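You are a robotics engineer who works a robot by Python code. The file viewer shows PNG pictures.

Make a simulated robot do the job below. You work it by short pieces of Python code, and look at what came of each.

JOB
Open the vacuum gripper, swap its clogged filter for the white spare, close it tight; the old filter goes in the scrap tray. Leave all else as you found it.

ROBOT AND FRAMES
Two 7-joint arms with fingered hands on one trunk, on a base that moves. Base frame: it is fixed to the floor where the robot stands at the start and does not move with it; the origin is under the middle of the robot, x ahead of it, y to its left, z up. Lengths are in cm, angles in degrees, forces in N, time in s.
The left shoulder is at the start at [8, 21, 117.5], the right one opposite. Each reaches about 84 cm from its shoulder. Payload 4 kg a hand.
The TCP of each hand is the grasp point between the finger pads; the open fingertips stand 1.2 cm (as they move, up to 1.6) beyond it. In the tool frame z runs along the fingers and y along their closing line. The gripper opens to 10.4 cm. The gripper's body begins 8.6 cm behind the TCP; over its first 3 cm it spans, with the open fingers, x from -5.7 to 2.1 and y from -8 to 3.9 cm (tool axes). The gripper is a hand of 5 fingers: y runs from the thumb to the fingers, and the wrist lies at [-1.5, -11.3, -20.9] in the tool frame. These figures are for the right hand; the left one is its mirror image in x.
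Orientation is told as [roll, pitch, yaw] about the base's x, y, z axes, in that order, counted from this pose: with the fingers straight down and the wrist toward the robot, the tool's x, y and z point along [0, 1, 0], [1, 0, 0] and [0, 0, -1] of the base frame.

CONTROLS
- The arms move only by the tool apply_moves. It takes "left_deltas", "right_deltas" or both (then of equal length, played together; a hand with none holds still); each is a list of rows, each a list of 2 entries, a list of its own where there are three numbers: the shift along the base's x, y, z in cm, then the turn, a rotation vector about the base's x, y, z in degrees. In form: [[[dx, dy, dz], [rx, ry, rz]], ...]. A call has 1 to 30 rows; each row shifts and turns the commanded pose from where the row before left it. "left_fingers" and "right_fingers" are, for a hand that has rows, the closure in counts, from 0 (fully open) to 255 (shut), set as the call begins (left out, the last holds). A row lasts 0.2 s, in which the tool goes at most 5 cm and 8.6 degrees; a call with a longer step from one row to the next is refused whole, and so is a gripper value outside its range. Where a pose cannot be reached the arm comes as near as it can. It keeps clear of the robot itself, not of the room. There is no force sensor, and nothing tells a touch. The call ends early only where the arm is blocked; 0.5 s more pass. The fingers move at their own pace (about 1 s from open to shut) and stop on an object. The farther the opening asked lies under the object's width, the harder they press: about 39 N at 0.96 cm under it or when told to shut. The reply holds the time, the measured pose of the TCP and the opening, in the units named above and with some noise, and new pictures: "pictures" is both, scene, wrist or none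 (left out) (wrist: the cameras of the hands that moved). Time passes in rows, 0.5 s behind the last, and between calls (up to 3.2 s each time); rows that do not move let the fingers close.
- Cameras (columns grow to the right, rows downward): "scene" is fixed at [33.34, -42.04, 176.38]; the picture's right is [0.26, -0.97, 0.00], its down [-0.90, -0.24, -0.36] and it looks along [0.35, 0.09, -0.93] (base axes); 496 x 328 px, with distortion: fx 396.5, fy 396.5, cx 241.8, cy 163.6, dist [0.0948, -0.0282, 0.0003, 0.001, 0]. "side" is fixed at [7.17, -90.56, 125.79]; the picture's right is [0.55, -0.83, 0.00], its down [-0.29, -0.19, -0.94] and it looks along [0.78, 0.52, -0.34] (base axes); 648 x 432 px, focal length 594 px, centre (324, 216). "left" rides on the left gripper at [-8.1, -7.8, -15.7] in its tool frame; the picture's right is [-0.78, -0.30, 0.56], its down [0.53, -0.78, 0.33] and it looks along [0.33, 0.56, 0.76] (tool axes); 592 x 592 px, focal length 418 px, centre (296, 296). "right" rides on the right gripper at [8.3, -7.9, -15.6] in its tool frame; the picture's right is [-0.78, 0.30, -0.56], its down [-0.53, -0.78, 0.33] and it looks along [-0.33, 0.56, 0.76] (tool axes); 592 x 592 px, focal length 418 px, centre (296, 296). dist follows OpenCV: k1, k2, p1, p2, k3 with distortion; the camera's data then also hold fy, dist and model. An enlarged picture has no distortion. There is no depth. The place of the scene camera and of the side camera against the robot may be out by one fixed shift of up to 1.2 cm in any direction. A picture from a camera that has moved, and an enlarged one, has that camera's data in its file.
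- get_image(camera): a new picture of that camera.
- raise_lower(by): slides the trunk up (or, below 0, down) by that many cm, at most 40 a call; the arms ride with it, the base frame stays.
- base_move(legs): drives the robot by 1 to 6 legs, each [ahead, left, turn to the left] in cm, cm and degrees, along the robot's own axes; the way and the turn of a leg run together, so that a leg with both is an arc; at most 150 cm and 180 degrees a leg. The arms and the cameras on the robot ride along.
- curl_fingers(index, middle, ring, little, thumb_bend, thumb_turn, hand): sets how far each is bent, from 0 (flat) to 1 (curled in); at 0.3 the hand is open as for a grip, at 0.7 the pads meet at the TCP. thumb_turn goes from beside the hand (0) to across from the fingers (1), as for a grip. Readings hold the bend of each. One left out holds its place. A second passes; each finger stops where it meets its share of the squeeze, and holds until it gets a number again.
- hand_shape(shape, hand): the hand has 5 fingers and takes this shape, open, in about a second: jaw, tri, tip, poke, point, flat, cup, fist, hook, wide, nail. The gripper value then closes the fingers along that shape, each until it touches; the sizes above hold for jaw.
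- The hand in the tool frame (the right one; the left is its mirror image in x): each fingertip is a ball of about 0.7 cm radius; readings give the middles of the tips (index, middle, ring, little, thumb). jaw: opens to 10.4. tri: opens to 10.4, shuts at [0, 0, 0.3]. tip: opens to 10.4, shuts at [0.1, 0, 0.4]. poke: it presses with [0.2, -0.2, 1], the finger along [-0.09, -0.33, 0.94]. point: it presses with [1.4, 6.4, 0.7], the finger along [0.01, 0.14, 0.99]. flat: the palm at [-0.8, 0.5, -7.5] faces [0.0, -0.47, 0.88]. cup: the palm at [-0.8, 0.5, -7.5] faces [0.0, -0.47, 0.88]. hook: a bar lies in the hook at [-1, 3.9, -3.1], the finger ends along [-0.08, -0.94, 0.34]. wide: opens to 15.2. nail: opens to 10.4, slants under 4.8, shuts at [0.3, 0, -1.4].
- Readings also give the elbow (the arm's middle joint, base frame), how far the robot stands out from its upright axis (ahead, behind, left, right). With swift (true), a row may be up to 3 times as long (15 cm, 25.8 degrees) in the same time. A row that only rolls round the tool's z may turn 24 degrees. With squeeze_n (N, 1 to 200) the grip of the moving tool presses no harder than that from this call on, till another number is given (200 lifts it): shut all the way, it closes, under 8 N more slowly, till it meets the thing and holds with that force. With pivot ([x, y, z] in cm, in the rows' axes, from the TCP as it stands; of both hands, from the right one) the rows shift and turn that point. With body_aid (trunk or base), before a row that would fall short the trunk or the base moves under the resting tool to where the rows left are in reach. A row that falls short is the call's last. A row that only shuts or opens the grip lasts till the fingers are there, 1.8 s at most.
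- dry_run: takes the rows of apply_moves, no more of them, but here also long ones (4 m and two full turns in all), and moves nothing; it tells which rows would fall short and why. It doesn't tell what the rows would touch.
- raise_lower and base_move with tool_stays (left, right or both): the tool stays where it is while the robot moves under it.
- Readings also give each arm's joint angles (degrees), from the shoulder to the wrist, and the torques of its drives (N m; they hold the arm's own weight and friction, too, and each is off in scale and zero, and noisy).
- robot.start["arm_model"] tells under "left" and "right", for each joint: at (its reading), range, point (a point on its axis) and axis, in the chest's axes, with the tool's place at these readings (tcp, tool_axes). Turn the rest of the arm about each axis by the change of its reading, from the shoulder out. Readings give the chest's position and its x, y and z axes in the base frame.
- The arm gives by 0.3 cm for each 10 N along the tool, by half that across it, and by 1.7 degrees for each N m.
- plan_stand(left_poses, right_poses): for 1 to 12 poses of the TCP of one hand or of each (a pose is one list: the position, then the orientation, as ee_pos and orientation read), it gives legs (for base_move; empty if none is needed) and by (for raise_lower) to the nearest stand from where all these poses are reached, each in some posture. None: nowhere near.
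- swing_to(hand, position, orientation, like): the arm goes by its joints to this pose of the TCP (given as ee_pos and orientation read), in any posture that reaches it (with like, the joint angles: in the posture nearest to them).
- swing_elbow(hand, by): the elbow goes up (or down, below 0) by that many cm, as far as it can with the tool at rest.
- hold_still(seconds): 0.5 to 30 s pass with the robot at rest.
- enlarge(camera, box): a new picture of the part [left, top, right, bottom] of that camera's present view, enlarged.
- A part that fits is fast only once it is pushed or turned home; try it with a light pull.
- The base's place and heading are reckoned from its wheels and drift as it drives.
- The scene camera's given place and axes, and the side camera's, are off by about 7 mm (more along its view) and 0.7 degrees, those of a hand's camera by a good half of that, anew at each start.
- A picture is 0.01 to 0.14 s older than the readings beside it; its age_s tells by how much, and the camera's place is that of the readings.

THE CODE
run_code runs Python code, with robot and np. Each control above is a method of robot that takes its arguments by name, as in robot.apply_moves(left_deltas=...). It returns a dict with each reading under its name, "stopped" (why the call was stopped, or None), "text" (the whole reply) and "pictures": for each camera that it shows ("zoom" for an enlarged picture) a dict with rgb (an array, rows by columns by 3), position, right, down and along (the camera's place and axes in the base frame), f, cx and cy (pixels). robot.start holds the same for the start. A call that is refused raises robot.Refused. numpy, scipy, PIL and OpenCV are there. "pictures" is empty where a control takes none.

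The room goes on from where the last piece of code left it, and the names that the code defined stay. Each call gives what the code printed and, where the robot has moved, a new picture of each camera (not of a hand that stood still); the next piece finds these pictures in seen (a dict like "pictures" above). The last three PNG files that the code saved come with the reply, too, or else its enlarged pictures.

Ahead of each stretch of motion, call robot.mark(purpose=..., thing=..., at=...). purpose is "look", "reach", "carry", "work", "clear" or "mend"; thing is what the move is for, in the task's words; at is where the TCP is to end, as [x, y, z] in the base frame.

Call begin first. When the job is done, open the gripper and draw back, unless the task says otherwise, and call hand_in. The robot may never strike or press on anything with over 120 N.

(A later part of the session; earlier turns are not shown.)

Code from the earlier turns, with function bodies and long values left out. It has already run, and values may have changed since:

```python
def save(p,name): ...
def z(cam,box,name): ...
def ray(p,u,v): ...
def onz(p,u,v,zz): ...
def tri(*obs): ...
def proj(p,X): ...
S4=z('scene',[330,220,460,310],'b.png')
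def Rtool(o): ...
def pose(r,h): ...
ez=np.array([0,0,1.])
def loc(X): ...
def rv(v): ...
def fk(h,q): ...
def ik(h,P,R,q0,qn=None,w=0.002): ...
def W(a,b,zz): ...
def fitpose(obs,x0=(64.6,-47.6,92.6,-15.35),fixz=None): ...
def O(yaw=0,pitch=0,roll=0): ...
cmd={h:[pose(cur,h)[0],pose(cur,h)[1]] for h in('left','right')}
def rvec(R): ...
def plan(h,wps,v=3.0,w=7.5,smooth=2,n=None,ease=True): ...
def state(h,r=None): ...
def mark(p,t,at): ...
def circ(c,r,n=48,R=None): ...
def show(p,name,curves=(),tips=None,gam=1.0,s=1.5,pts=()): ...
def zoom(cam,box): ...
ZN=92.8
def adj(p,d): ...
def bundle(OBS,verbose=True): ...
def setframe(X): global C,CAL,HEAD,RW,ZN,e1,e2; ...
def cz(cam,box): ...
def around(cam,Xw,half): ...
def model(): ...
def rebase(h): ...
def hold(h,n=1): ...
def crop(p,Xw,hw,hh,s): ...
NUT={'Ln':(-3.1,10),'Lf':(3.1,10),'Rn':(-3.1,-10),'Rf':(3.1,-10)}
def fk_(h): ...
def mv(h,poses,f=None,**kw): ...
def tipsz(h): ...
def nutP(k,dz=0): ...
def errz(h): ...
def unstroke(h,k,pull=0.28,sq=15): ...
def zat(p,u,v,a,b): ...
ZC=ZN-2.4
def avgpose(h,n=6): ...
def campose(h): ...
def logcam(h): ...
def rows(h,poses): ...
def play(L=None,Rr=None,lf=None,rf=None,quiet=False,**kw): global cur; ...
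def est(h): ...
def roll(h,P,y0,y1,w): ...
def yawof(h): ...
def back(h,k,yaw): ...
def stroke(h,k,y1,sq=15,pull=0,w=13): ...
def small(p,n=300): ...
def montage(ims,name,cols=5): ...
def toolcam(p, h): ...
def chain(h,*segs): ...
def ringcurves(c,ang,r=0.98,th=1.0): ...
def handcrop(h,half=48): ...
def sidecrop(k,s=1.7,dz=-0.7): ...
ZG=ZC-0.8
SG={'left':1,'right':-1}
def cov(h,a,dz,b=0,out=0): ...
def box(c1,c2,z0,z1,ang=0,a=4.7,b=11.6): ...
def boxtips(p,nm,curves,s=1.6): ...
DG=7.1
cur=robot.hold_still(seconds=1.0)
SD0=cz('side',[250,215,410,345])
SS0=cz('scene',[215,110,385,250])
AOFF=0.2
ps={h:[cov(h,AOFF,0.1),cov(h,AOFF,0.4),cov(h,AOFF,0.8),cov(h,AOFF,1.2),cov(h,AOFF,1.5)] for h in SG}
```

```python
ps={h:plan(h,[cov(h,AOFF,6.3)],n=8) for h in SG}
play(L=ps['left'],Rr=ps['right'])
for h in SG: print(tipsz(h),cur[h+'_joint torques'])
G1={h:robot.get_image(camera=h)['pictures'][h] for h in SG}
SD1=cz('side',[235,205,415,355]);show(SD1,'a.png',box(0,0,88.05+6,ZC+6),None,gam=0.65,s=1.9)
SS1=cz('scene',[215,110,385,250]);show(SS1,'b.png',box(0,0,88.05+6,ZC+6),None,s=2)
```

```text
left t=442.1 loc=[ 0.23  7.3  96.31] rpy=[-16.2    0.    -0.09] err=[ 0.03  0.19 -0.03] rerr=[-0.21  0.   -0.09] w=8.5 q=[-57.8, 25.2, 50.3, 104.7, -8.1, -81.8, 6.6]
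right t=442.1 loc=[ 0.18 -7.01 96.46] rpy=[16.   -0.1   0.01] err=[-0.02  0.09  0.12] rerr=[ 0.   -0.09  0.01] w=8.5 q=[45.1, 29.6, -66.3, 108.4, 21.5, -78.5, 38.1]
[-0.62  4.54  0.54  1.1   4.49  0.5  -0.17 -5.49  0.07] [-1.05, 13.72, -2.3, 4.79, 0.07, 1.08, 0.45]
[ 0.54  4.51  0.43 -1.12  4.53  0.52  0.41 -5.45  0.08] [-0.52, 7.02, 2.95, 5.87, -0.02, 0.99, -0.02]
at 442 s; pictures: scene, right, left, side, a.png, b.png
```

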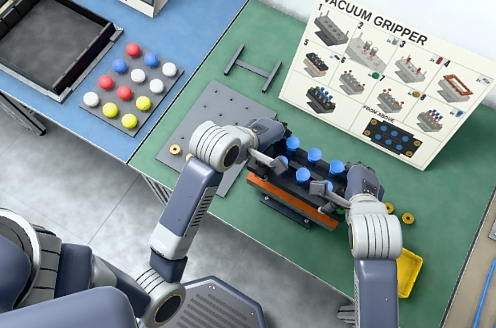

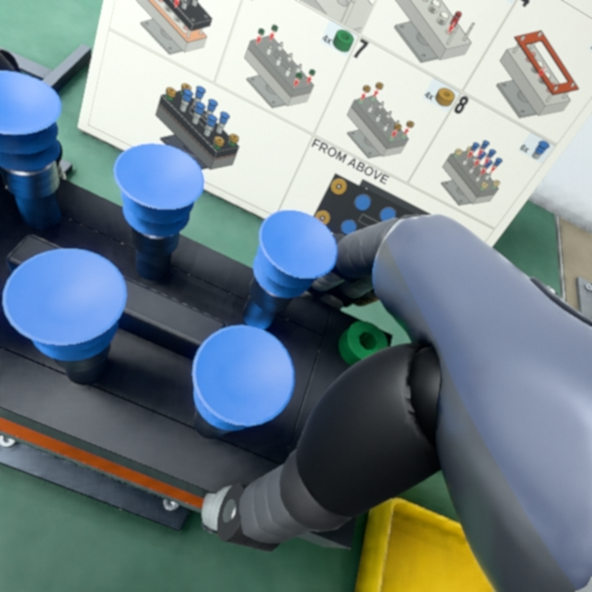

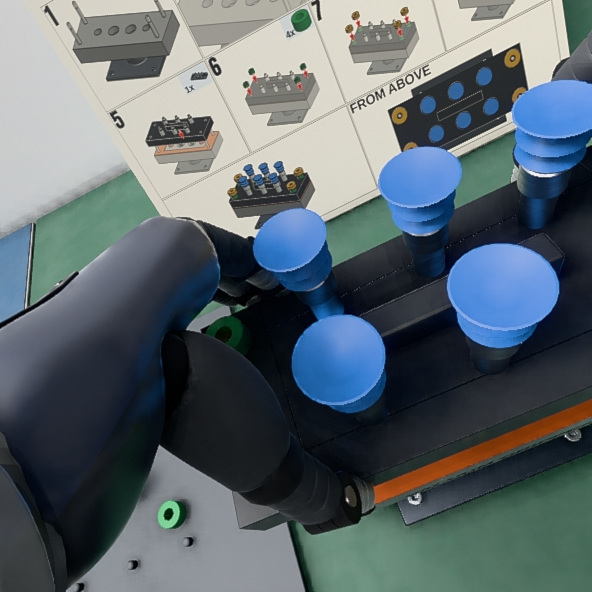

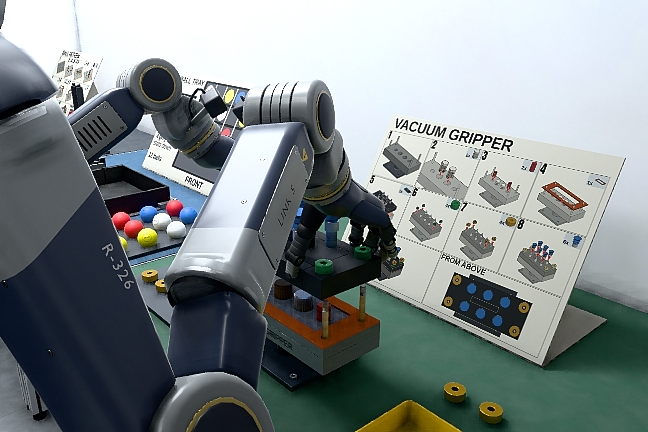

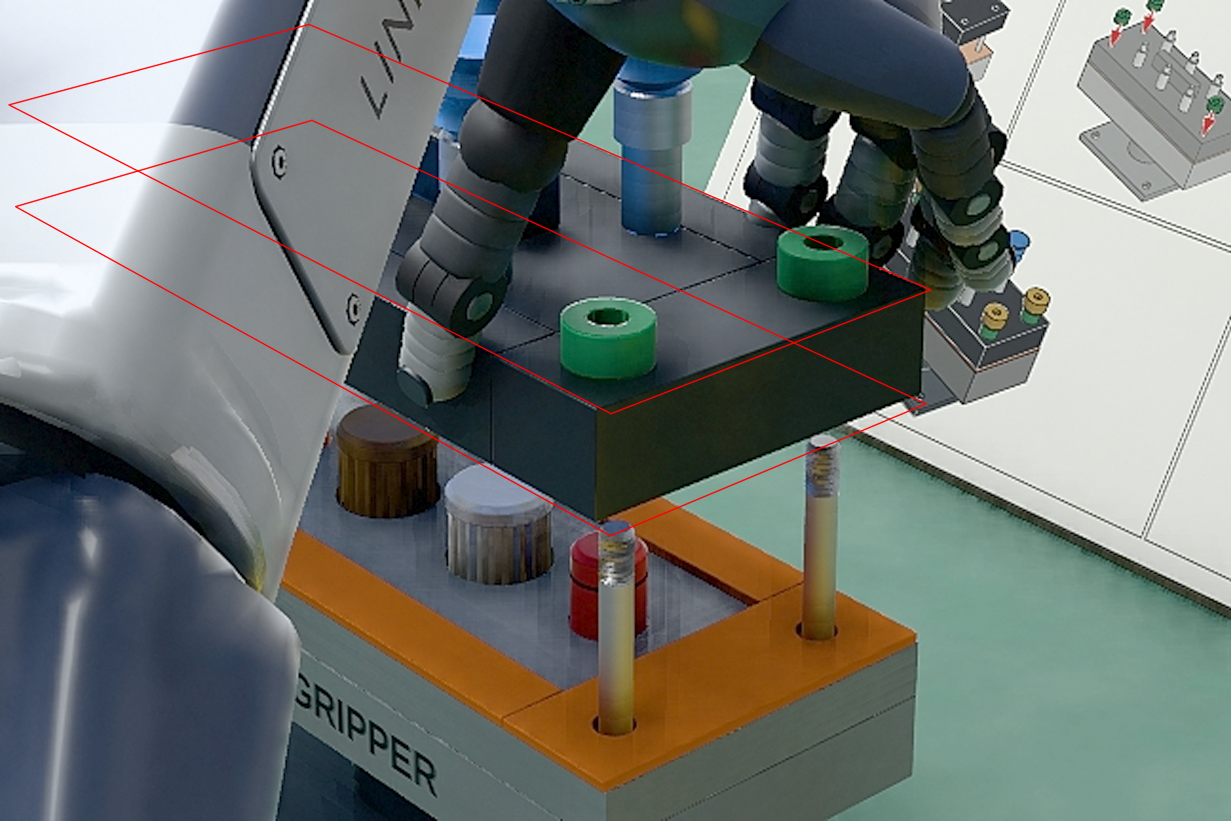

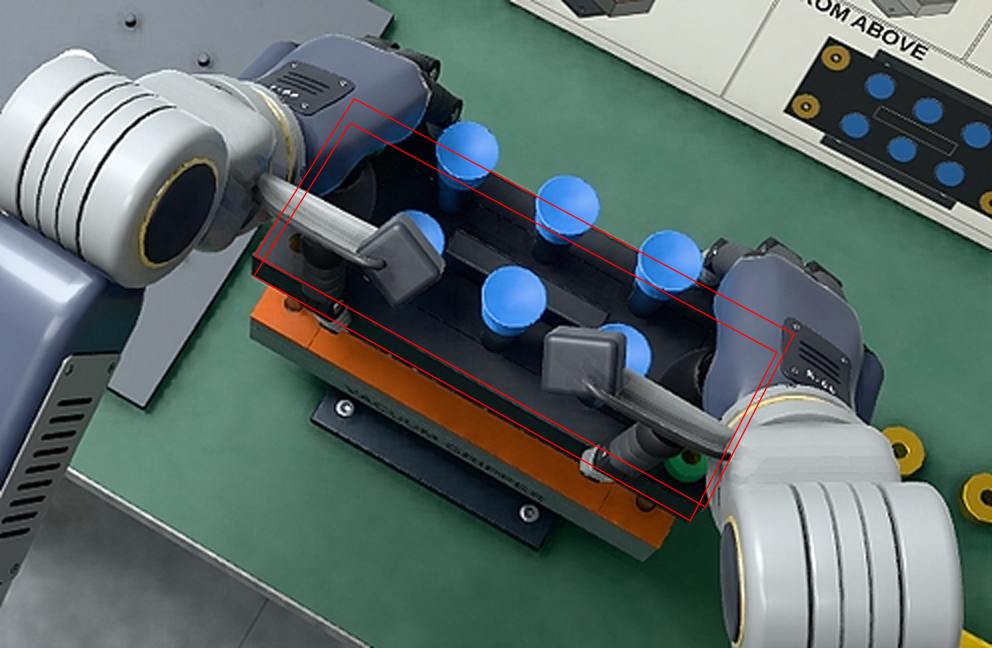

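```python
AS=13.7
ps={h:plan(h,[cov(h,AS,6.5),cov(h,AS,-6.7)],n=20) for h in SG}
play(L=ps['left'],Rr=ps['right'])
for h in SG: print(tipsz(h),cur[h+'_joint torques'],loc(cur[h+'_elbow']))
show(cz('side',[235,205,475,385]),'a.png',box(AS-0.2,0,88.05-6.85,ZC-6.85),None,gam=0.65,s=1.9)
show(cz('scene',[225,80,415,240]),'b.png',box(AS-0.2,0,88.05-6.85,ZC-6.85),None,s=2)
```

```text
left t=447.2 loc=[13.71  7.13 83.31] rpy=[-16.    -0.1    0.11] err=[ 0.01  0.02 -0.03] rerr=[-0.   -0.1   0.11] w=8.5 q=[-36.5, 38.7, 46.9, 57.9, -8.7, -50.5, -4.1]
right t=447.2 loc=[13.62 -7.04 83.53] rpy=[16.   -0.1   0.01] err=[-0.08  0.06  0.19] rerr=[ 0.   -0.09  0.01] w=8.5 q=[25.8, 40.2, -59.6, 62.2, 29.8, -46.2, 31.8]
[-0.62  4.54  0.54  1.1   4.49  0.5  -0.17 -5.49  0.07] [-0.84, 20.63, -2.41, 5.1, 0.31, 1.13, 0.43] [-27.68  12.14 102.98]
[ 0.54  4.51  0.43 -1.12  4.53  0.52  0.41 -5.45  0.08] [-0.89, 11.88, 3.39, 6.44, 0.16, 1.15, 0.0] [-25.11 -27.83 103.63]
at 447 s; pictures: scene, right, left, side, a.png, b.png
```

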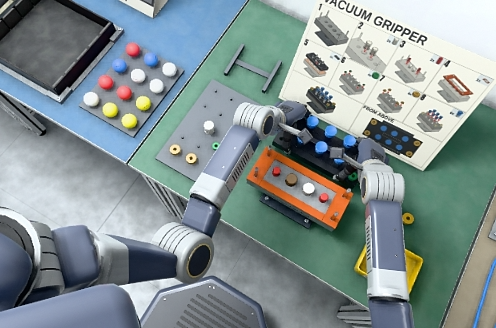

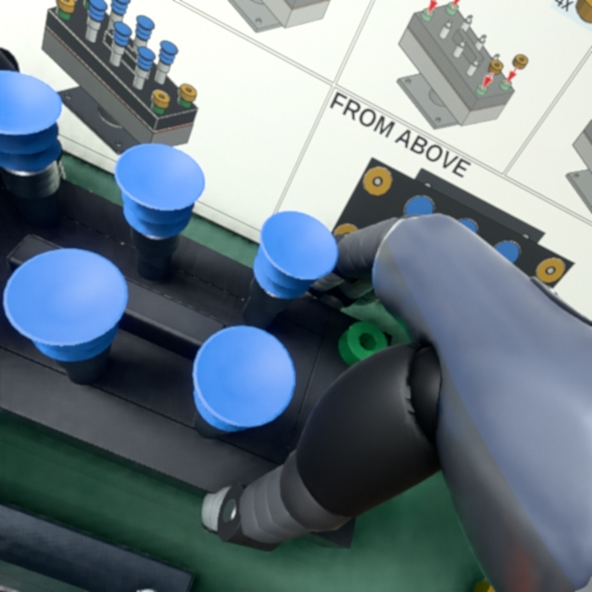

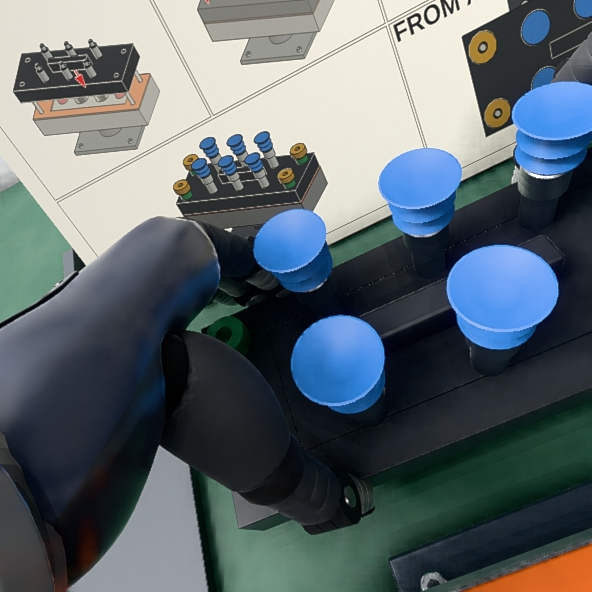

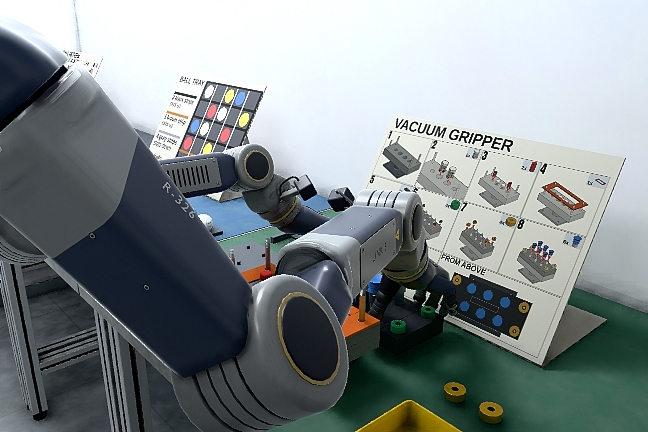

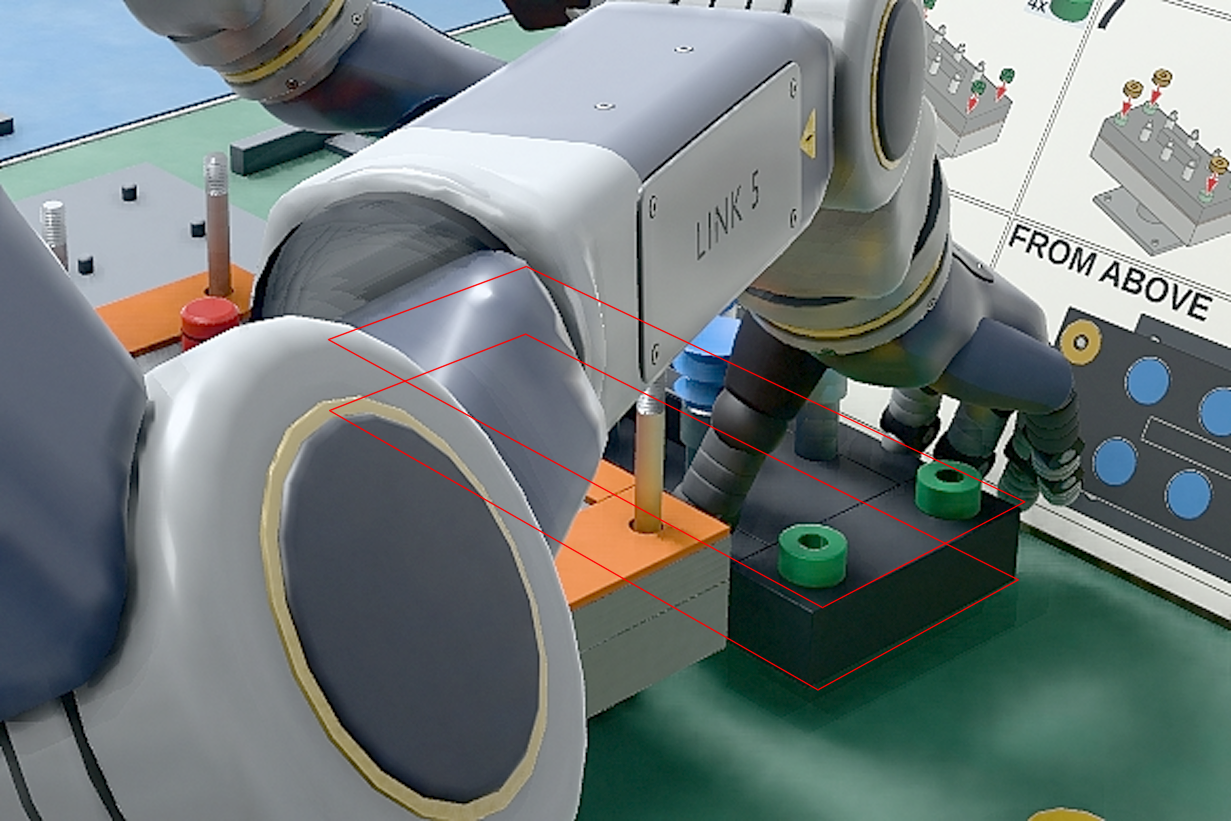

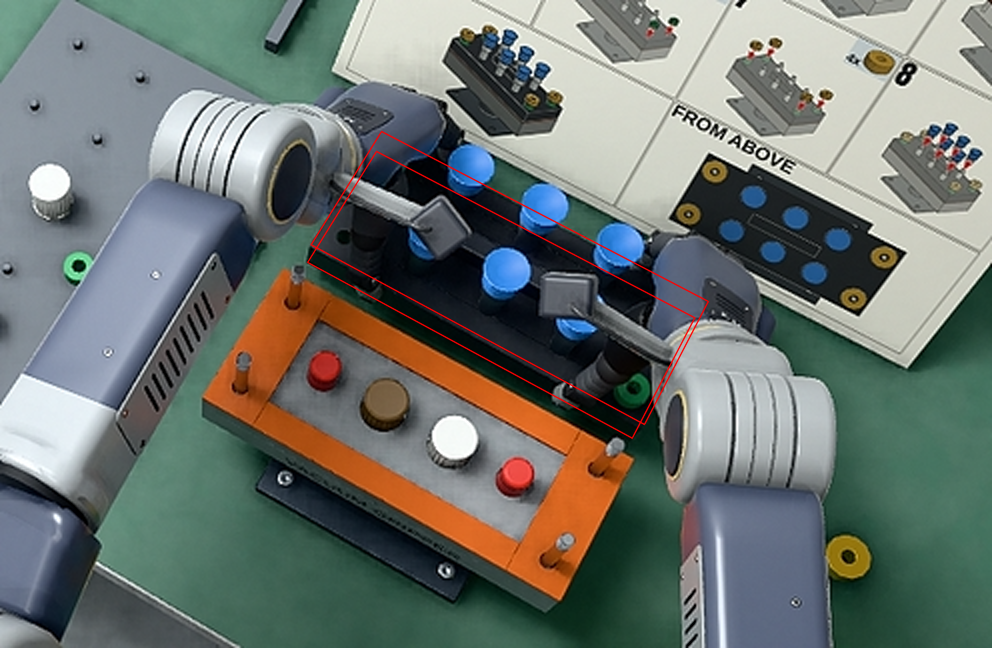

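```python
ps={h:[cov(h,AS,z_) for z_ in(-7.1,-7.45,-7.7,-7.88,-8.02)] for h in SG}
play(L=ps['left'],Rr=ps['right'])
for h in SG: print(tipsz(h),cur[h+'_joint torques'])
show(cz('side',[355,270,475,370]),'a.png',box(AS-0.25,0,79.9,79.9+2.79),None,gam=0.6,s=1.6)
G2={h:robot.get_image(camera=h)['pictures'][h] for h in SG}
```

```text
left t=448.5 loc=[13.8   7.17 81.95] rpy=[-15.9    0.     0.01] err=[ 0.1   0.07 -0.07] rerr=[0.09 0.   0.01] w=8.5 q=[-35.5, 38.5, 46.7, 55.2, -8.2, -48.2, -4.8]
right t=448.5 loc=[13.72 -7.02 82.12] rpy=[16.   -0.1   0.11] err=[0.02 0.08 0.1 ] rerr=[ 0.   -0.09  0.11] w=8.5 q=[25.0, 39.8, -59.4, 59.6, 30.0, -43.8, 31.0]
[-0.62  4.54  0.54  1.1   4.49  0.5  -0.17 -5.49  0.07] [-0.3, 20.79, -2.53, 5.26, 0.31, 1.15, 0.27]
[ 0.54  4.51  0.43 -1.12  4.53  0.52  0.41 -5.45  0.08] [-0.36, 10.98, 3.32, 6.64, -0.04, 0.78, 0.01]
at 449 s; pictures: scene, right, left, side, a.png
```

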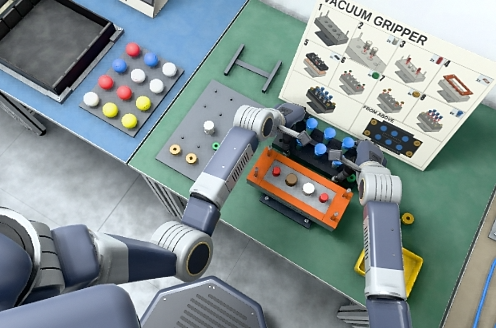

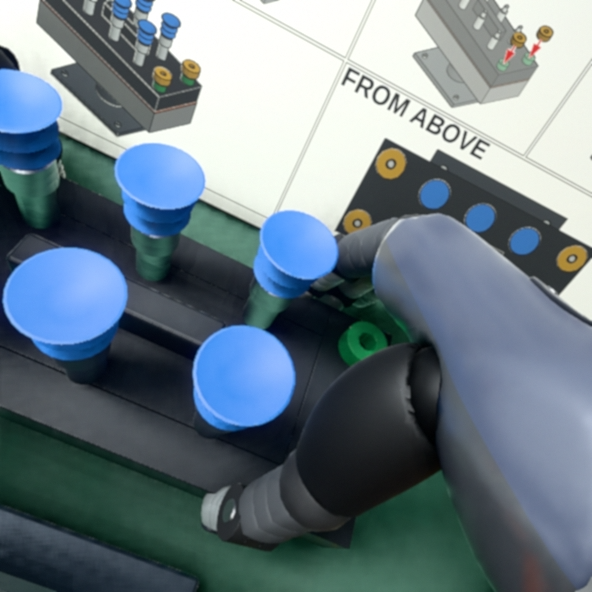

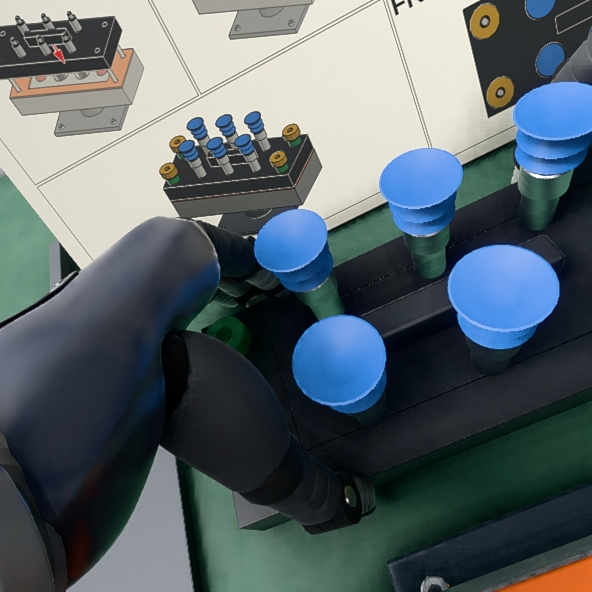

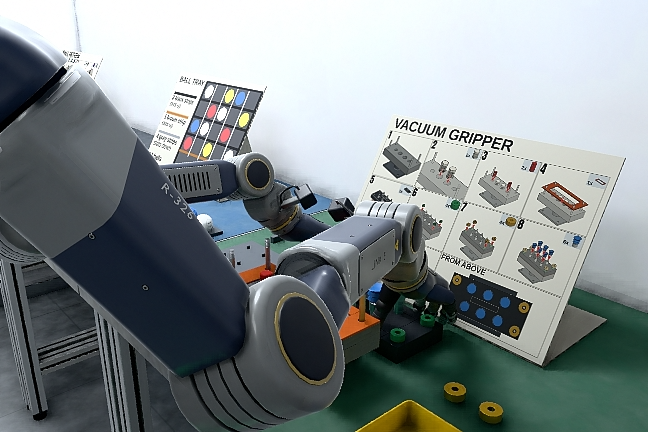

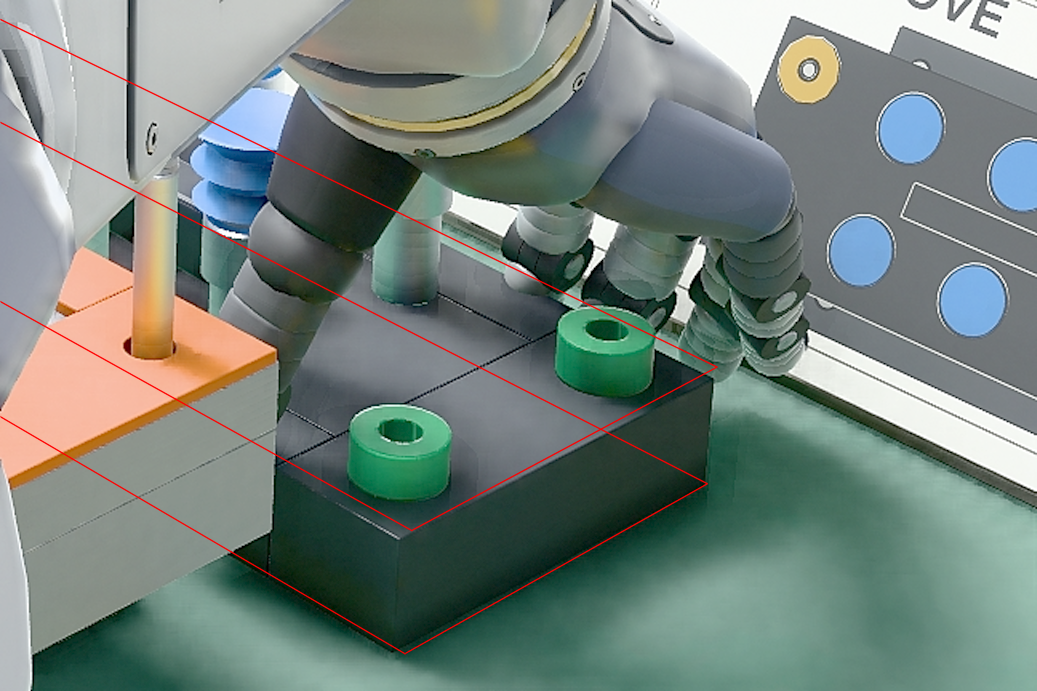

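```python
ps={h:[cov(h,AS,z_) for z_ in(-8.13,-8.24)] for h in SG}
play(L=ps['left'],Rr=ps['right'])
for h in SG: print(tipsz(h),cur[h+'_joint torques'])
show(cz('side',[355,270,475,370]),'a.png',box(AS-0.25,0,79.9,79.9+2.79),None,gam=0.6,s=1.6)
```

```text
left t=449.2 loc=[13.65  7.11 81.97] rpy=[-16.    -0.3   -0.09] err=[-0.05  0.01  0.17] rerr=[-0.01 -0.3  -0.09] w=8.5 q=[-35.4, 38.4, 46.7, 55.0, -7.9, -47.7, -5.0]
right t=449.2 loc=[13.69 -7.05 82.  ] rpy=[16.1  -0.3   0.11] err=[-0.    0.05  0.2 ] rerr=[ 0.1  -0.29  0.11] w=8.5 q=[24.9, 39.7, -59.4, 59.4, 29.9, -43.4, 31.0]
[-0.62  4.54  0.54  1.1   4.49  0.5  -0.17 -5.49  0.07] [-0.35, 17.86, -2.16, 4.55, 0.06, 0.76, 0.23]
[ 0.54  4.51  0.43 -1.12  4.53  0.52  0.41 -5.45  0.08] [-0.68, 10.42, 2.82, 4.82, -0.12, 0.71, -0.05]
at 449 s; pictures: scene, side, a.png
```

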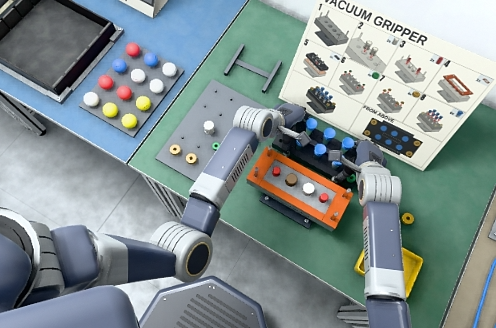

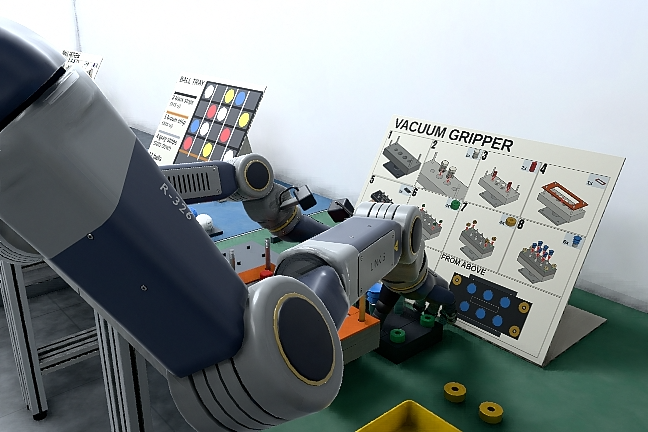

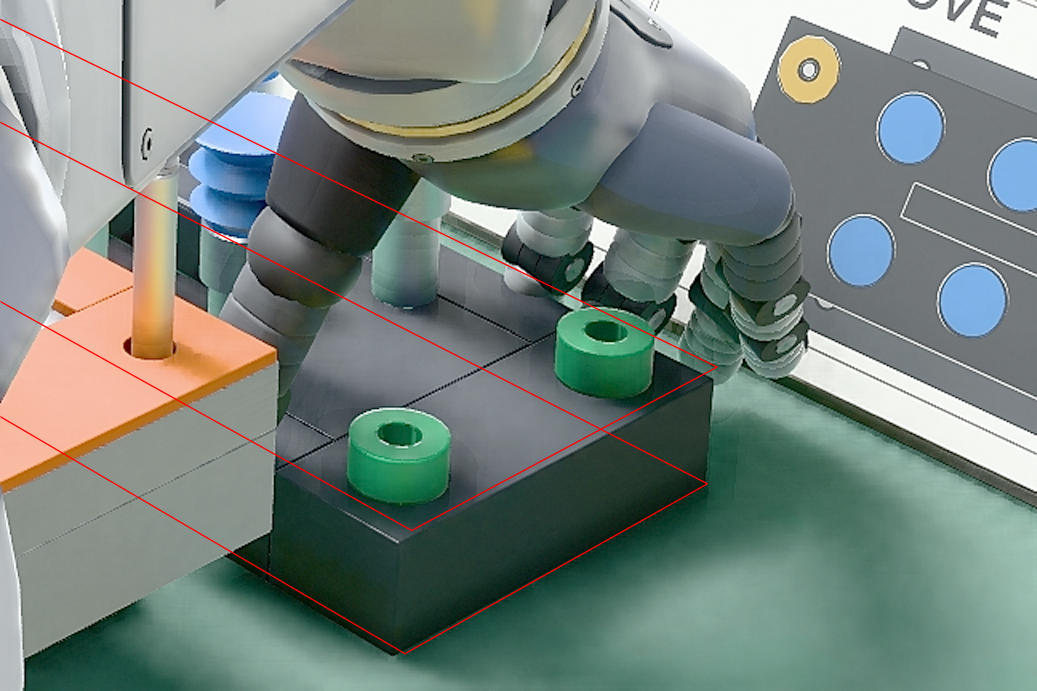

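```python
mark('clear','cover of the vacuum gripper',W(12,-10,ZG+4))
for h in('right','left'):
    cur=robot.curl_fingers(index=.27,middle=.27,thumb_bend=.27,hand=h)
for h in SG: print(tipsz(h),cur[h+'_grip_width'])
SB=cz('scene',[245,145,355,230]);show(SB,'a.png',[circ(W(0,b_,89.7),1.15) for b_ in(-1.9,1.9)]+[circ(W(a_,b_,ZN-0.25),0.3) for a_,b_ in NUT.values()],None,s=2.2)
show(SD1,'b.png',[circ(W(0,b_,z_),1.15) for b_ in(-1.9,1.9) for z_ in(89.7,87.8)],None,gam=0.65,s=1.9)
```

```text
[-0.63  6.1   0.17  1.14  6.36  0.4  -0.06 -6.3  -0.01] 11.04
[ 0.69  6.27  0.15 -1.09  6.39  0.34  0.04 -6.18 -0.01] 11.02
at 452 s; pictures: scene, right, left, side, a.png, b.png
```

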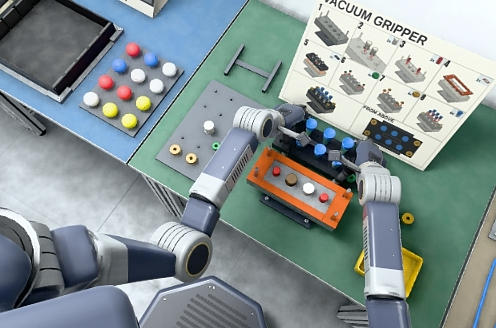

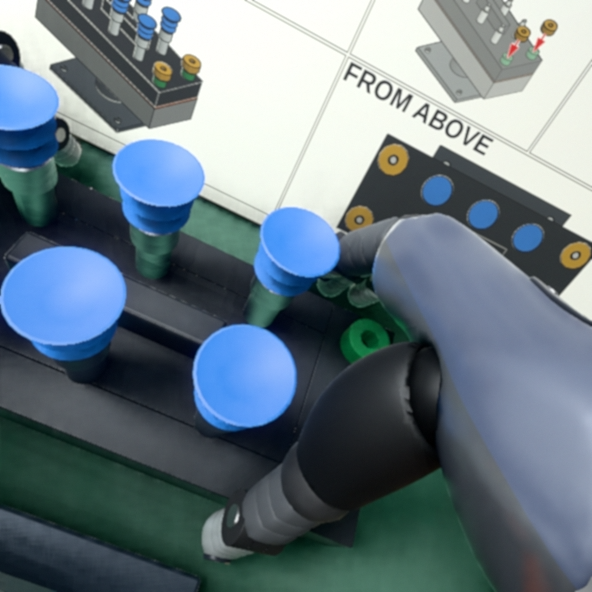

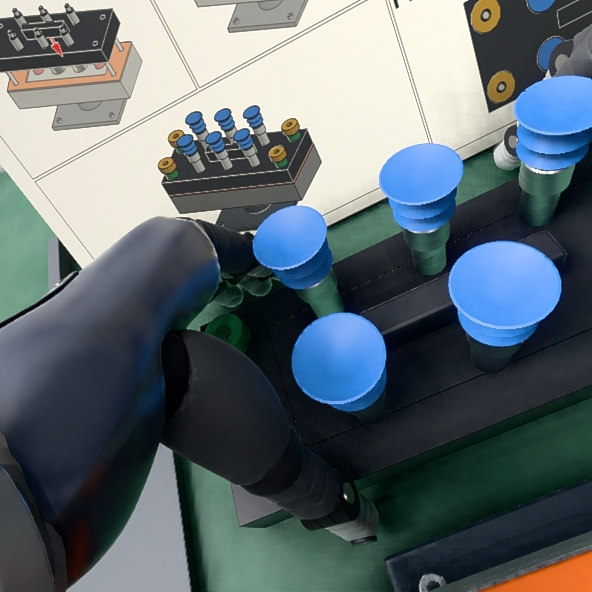

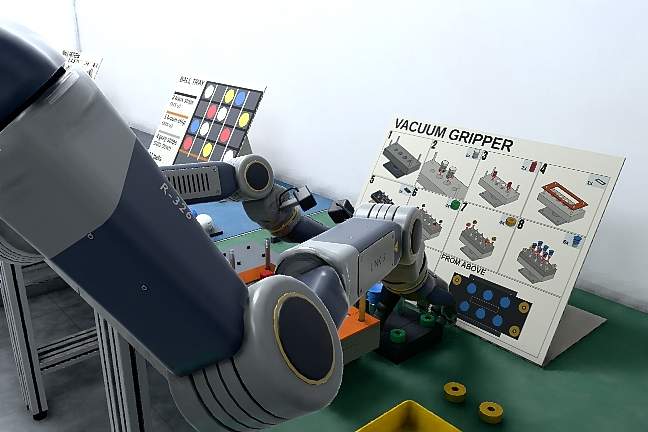

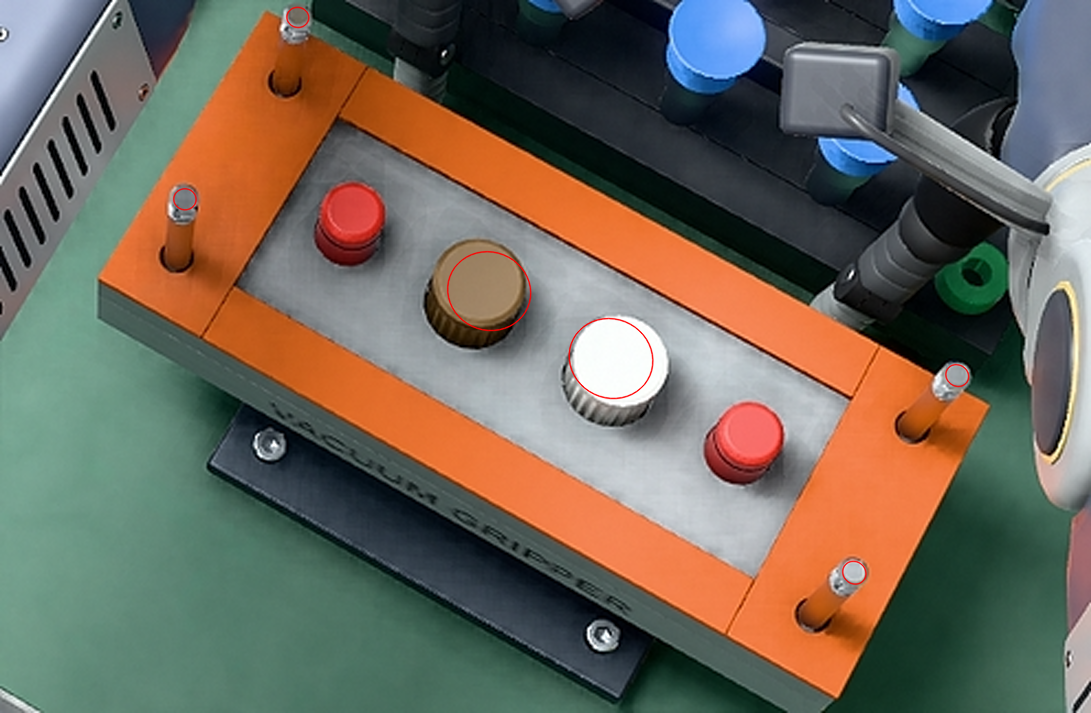

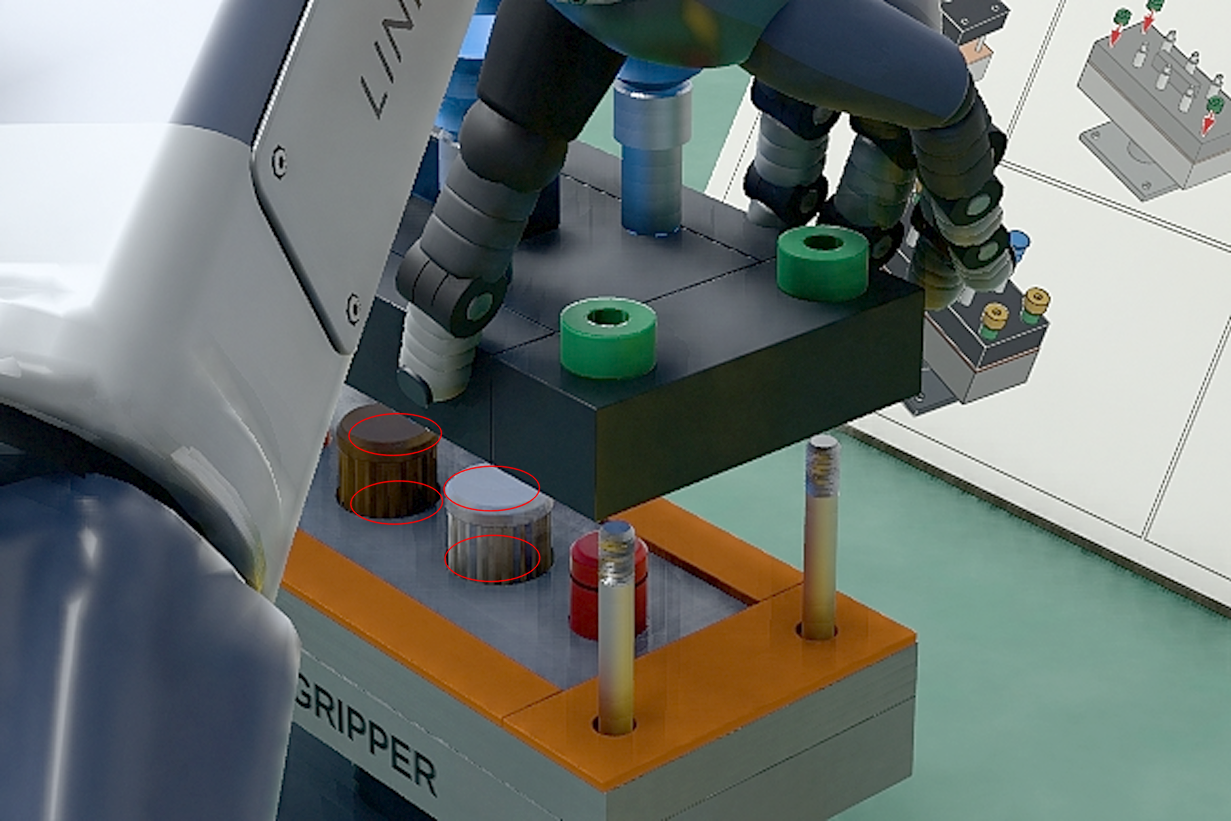

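```python
FT,e=tri((SB,479/2.2,280/2.2),(SD1,386/1.9,425/1.9));print(loc(FT),e)
FW,e=tri((SB,620/2.2,360/2.2),(SD1,498/1.9,489/1.9));print(loc(FW),e)
psL=plan('left',[cov('left',AS,-3,out=1.2),(W(9,18,97),O(0,0,-6))],n=9)
psR=plan('right',[cov('right',AS,-3,out=1.2),(W(9,-7,100),O(0,0,6))],n=9)
play(L=psL,Rr=psR)
mark('reach','clogged filter',W(0,2.15,89.4))
for h in('right','left'): cur=robot.hand_shape(shape='tri',hand=h)
psL=plan('left',[(W(4.03,28.2,91),O(5)),(W(4.03,28.2,88),O(5))],n=9)
psR=plan('right',[(W(0.5,1.5,97.5),O(0)),(W(0,2.15,93),O(0))],n=9)
play(L=psL,Rr=psR,lf=150,rf=150)
for h in SG: logcam(h);print(cur[h+'_fingertips'])
fc=[circ(W(0,b_,z_),1.3) for b_ in(-2.15,2.15) for z_ in(89.8,87.85)]
RA=around('right',W(0,1.5,89.5),95);show(RA,'a.png',fc,'right',s=1.2)
LA2=around('left',W(4.03,28.2,83),95);show(LA2,'b.png',[circ(W(4.03,28.2,z_),1.3) for z_ in(83.9,80.6)],'left',s=1.2)
```

```text
[ 0.07  2.27 89.78] [0.04, 0.04]
[ 0.04 -2.16 89.75] [0.02, 0.02]
left t=454.5 loc=[ 9.08 18.05 96.89] rpy=[-6.    0.1   0.01] err=[ 0.08  0.04 -0.11] rerr=[-0.01  0.1   0.01] w=10.98 q=[-34.3, 39.5, 45.4, 88.7, -14.3, -81.2, -13.9]
right t=454.5 loc=[  8.88  -6.91 100.18] rpy=[ 5.9   0.   -0.19] err=[-0.13  0.09  0.18] rerr=[-0.1   0.   -0.19] w=11.02 q=[27.2, 51.1, -59.2, 90.1, 25.9, -82.0, 42.1]
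left t=459.4 loc=[ 4.1  28.3  87.83] rpy=[0.   0.2  5.01] err=[ 0.07  0.1  -0.17] rerr=[-0.02  0.2   0.01] w=4.14 q=[-31.1, 22.2, 50.7, 91.5, -6.3, -70.0, -18.4]
right t=459.4 loc=[ 0.03  2.28 93.08] rpy=[ 0.    0.1  -0.09] err=[0.04 0.12 0.08] rerr=[-0.    0.1  -0.09] w=4.36 q=[16.5, 41.4, -72.2, 95.1, 8.0, -87.7, 60.1]
[[-0.8, 2.89, 0.39], [0.9, 2.95, 0.39], [2.52, -0.73, -5.49], [3.65, -0.71, -6.17], [-0.04, -2.9, 0.23]]
[[0.86, 2.8, 0.32], [-0.98, 2.87, 0.39], [-2.48, -0.64, -5.54], [-3.62, -0.77, -6.17], [0.0, -2.96, 0.14]]
at 459 s; pictures: scene, right, left, side, a.png, b.png
```

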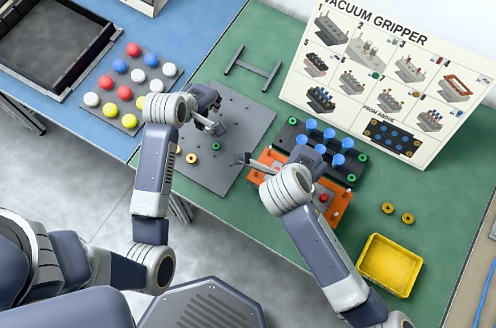

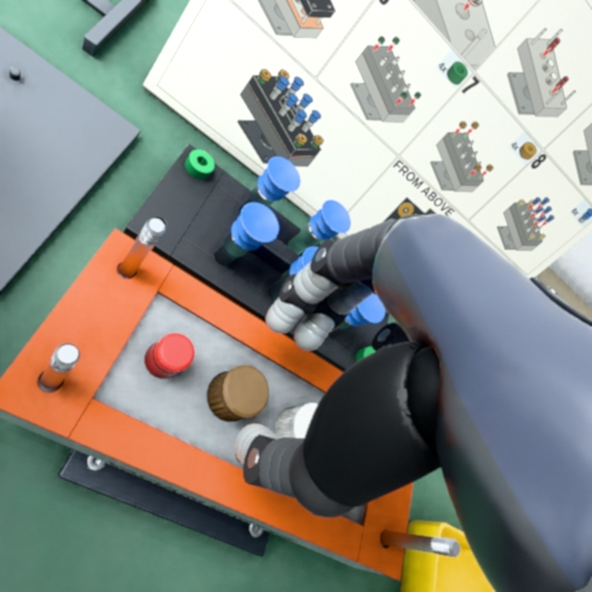

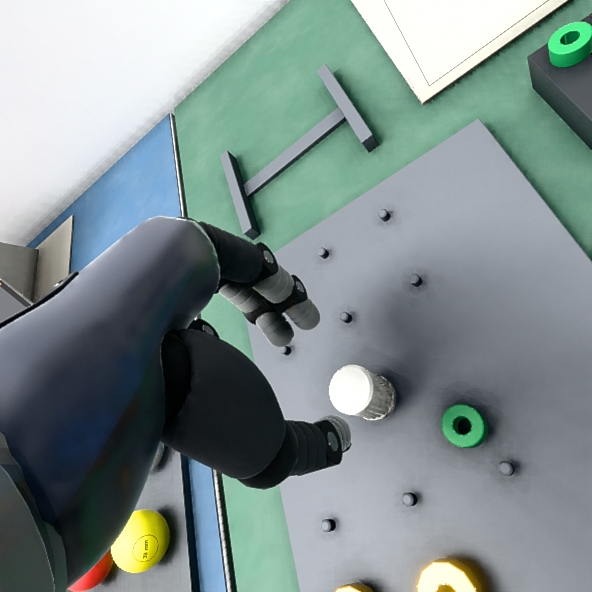

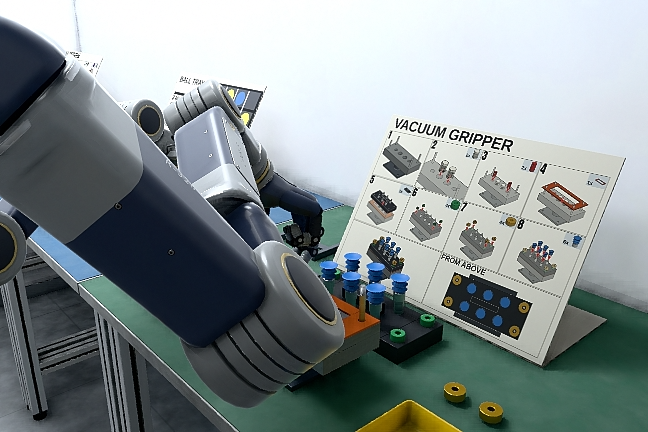

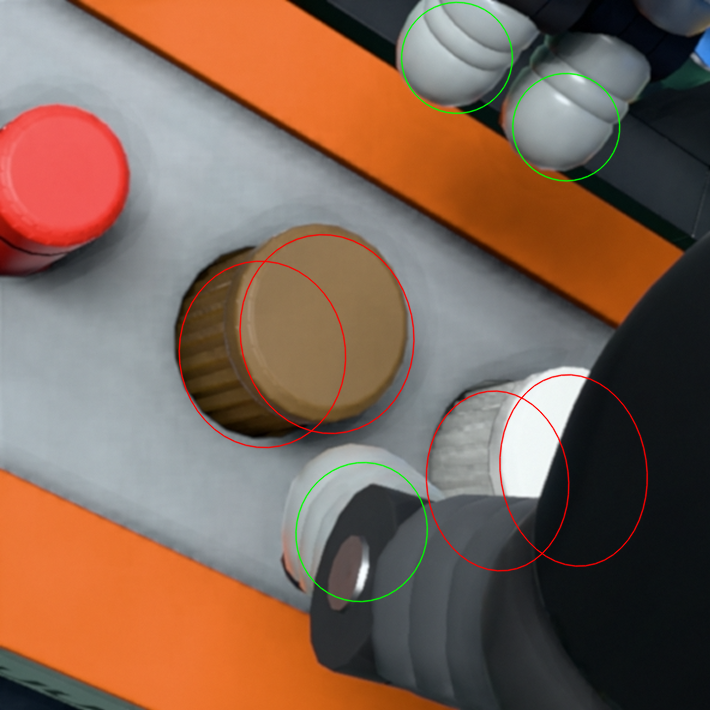

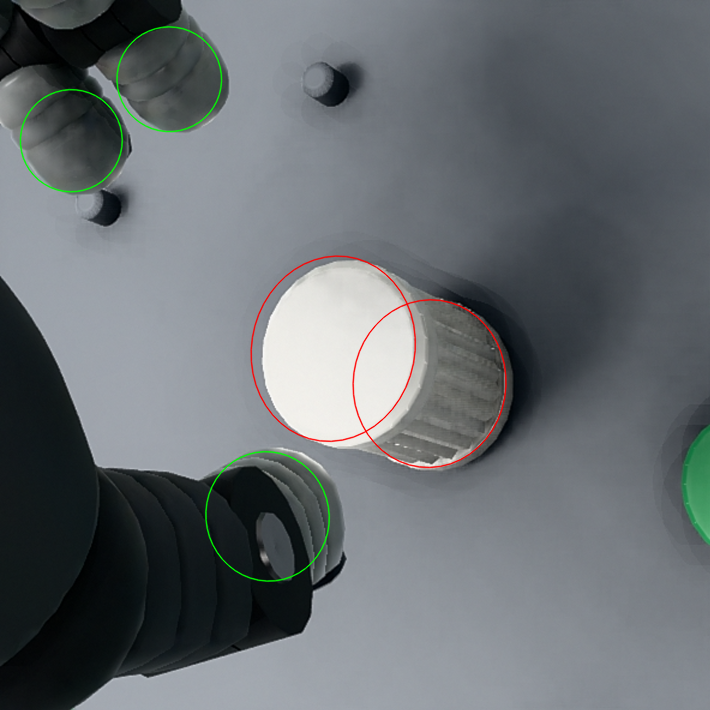

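```python
FB=(0.03,2.2)
psL=plan('left',[(W(4.03,28.15,83.5),O(5))],n=6);psR=plan('right',[(W(*FB,89.42),O(0))],n=6)
play(L=psL,Rr=psR)
m=[small(handcrop('right'),450),small(handcrop('left'),450)]
mv('right',hold('right'),255,squeeze_n=3);print(tipsz('right'))
m.append(small(handcrop('right'),450))
montage(m,'a.png')
```

```text
left t=461.1 loc=[ 4.08 28.35 83.33] rpy=[0.   0.2  5.01] err=[ 0.05  0.2  -0.17] rerr=[-0.02  0.2   0.01] w=4.14 q=[-32.8, 19.5, 52.9, 85.7, -4.7, -62.0, -18.2]
right t=461.1 loc=[-0.03  2.16 89.43] rpy=[ 0.    0.1  -0.09] err=[-0.05 -0.04  0.01] rerr=[-0.    0.1  -0.09] w=4.36 q=[18.2, 38.5, -75.5, 91.8, 5.3, -82.3, 61.3]
right t=462.8 loc=[ 0.01  2.16 89.44] rpy=[ 0.    0.1  -0.09] err=[-0.02 -0.05  0.02] rerr=[-0.    0.1  -0.09] w=2.17 q=[18.2, 38.5, -75.5, 91.8, 5.3, -82.4, 61.3]
[ 0.77  1.59  0.4  -0.89  1.44  0.32 -0.01 -2.04  0.36]
at 463 s; pictures: scene, right, left, side, a.png
```

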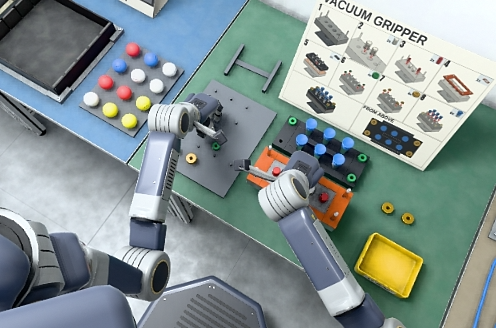

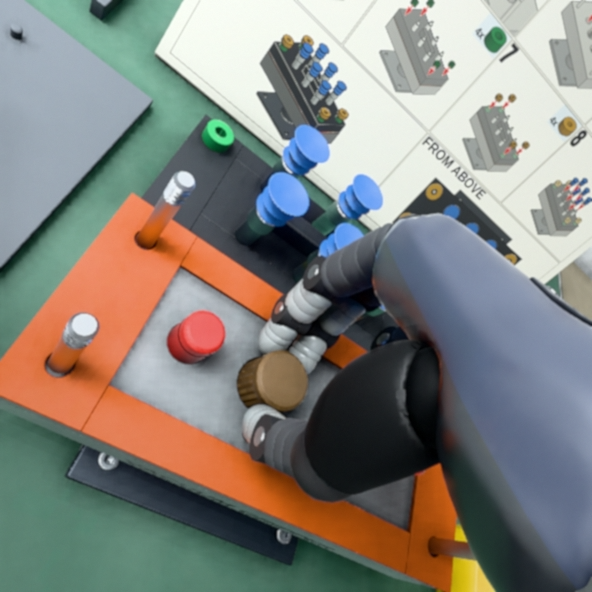

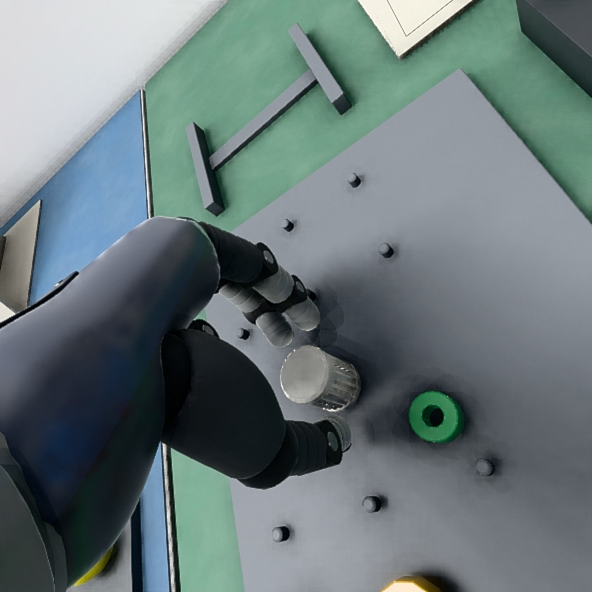

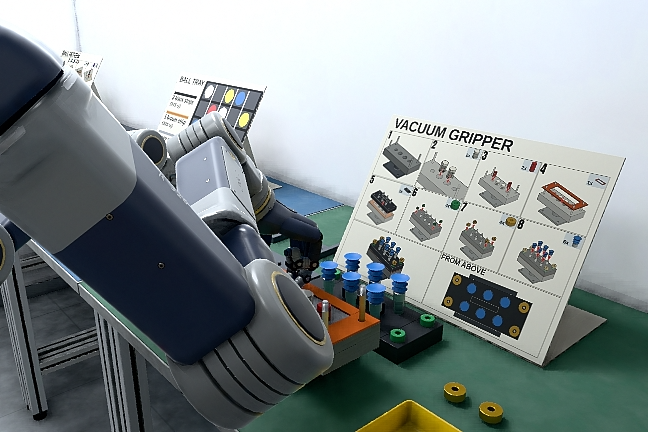

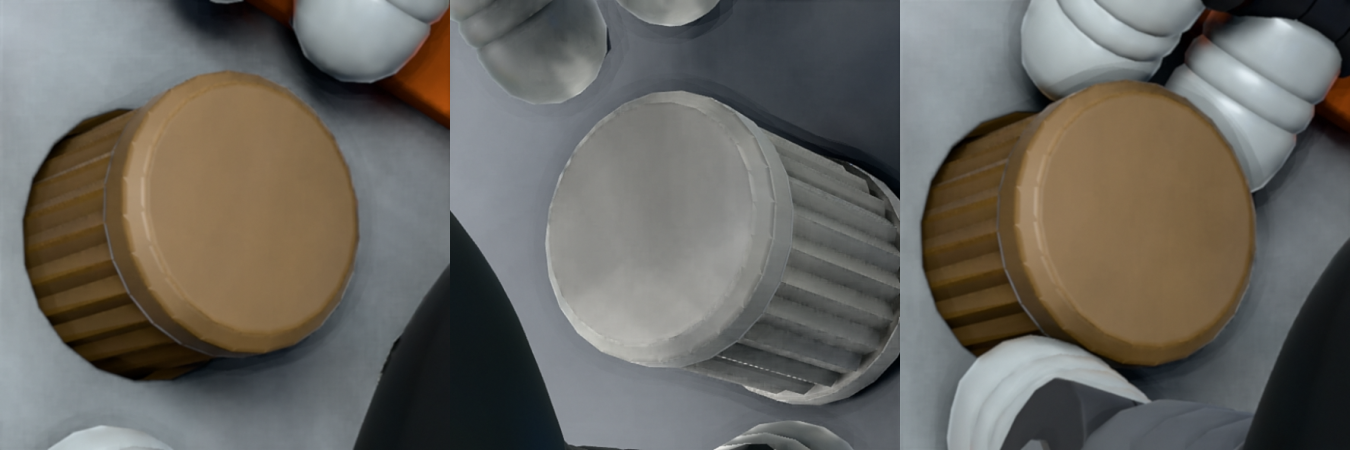

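```python
cS4=adj(S4,CAL['scene']);sd=cz('side',[345,370,475,432])
cc=[loc(onz(cS4,u,v,83.1)) for u,v in [(183,46),(350,141),(288,279),(108,178)]];print(np.array(cc))
TC=np.mean(cc,0)[:2];print(TC)
mark('carry','clogged filter to the scrap tray',W(*TC,83.3))
p0=cmd['right'][0].copy()
mv('right',plan('right',[(p0+2.4*ez,None)],v=0.7),squeeze_n=5);print(tipsz('right'))
m=[small(handcrop('right',70),450)]
e=errz('right');w_=cur['right_grip_width']
montage(m,'a.png');save(sd,'b.png')
```

```text
[[  0.82 -20.51  83.1 ]
 [  0.7  -32.26  83.1 ]
 [ -9.2  -32.1   83.1 ]
 [ -9.38 -19.87  83.1 ]]
[ -4.26 -26.18]
right t=464.5 loc=[-0.05  2.23 91.91] rpy=[ 0.    0.1  -0.09] err=[-0.07  0.03  0.09] rerr=[-0.    0.1  -0.09] w=2.04 q=[17.0, 40.6, -73.1, 94.1, 7.3, -86.1, 60.4]
[ 0.87  1.47  0.44 -0.74  1.41  0.37  0.   -2.01  0.3 ]
at 464 s; pictures: scene, right, side, a.png, b.png
```

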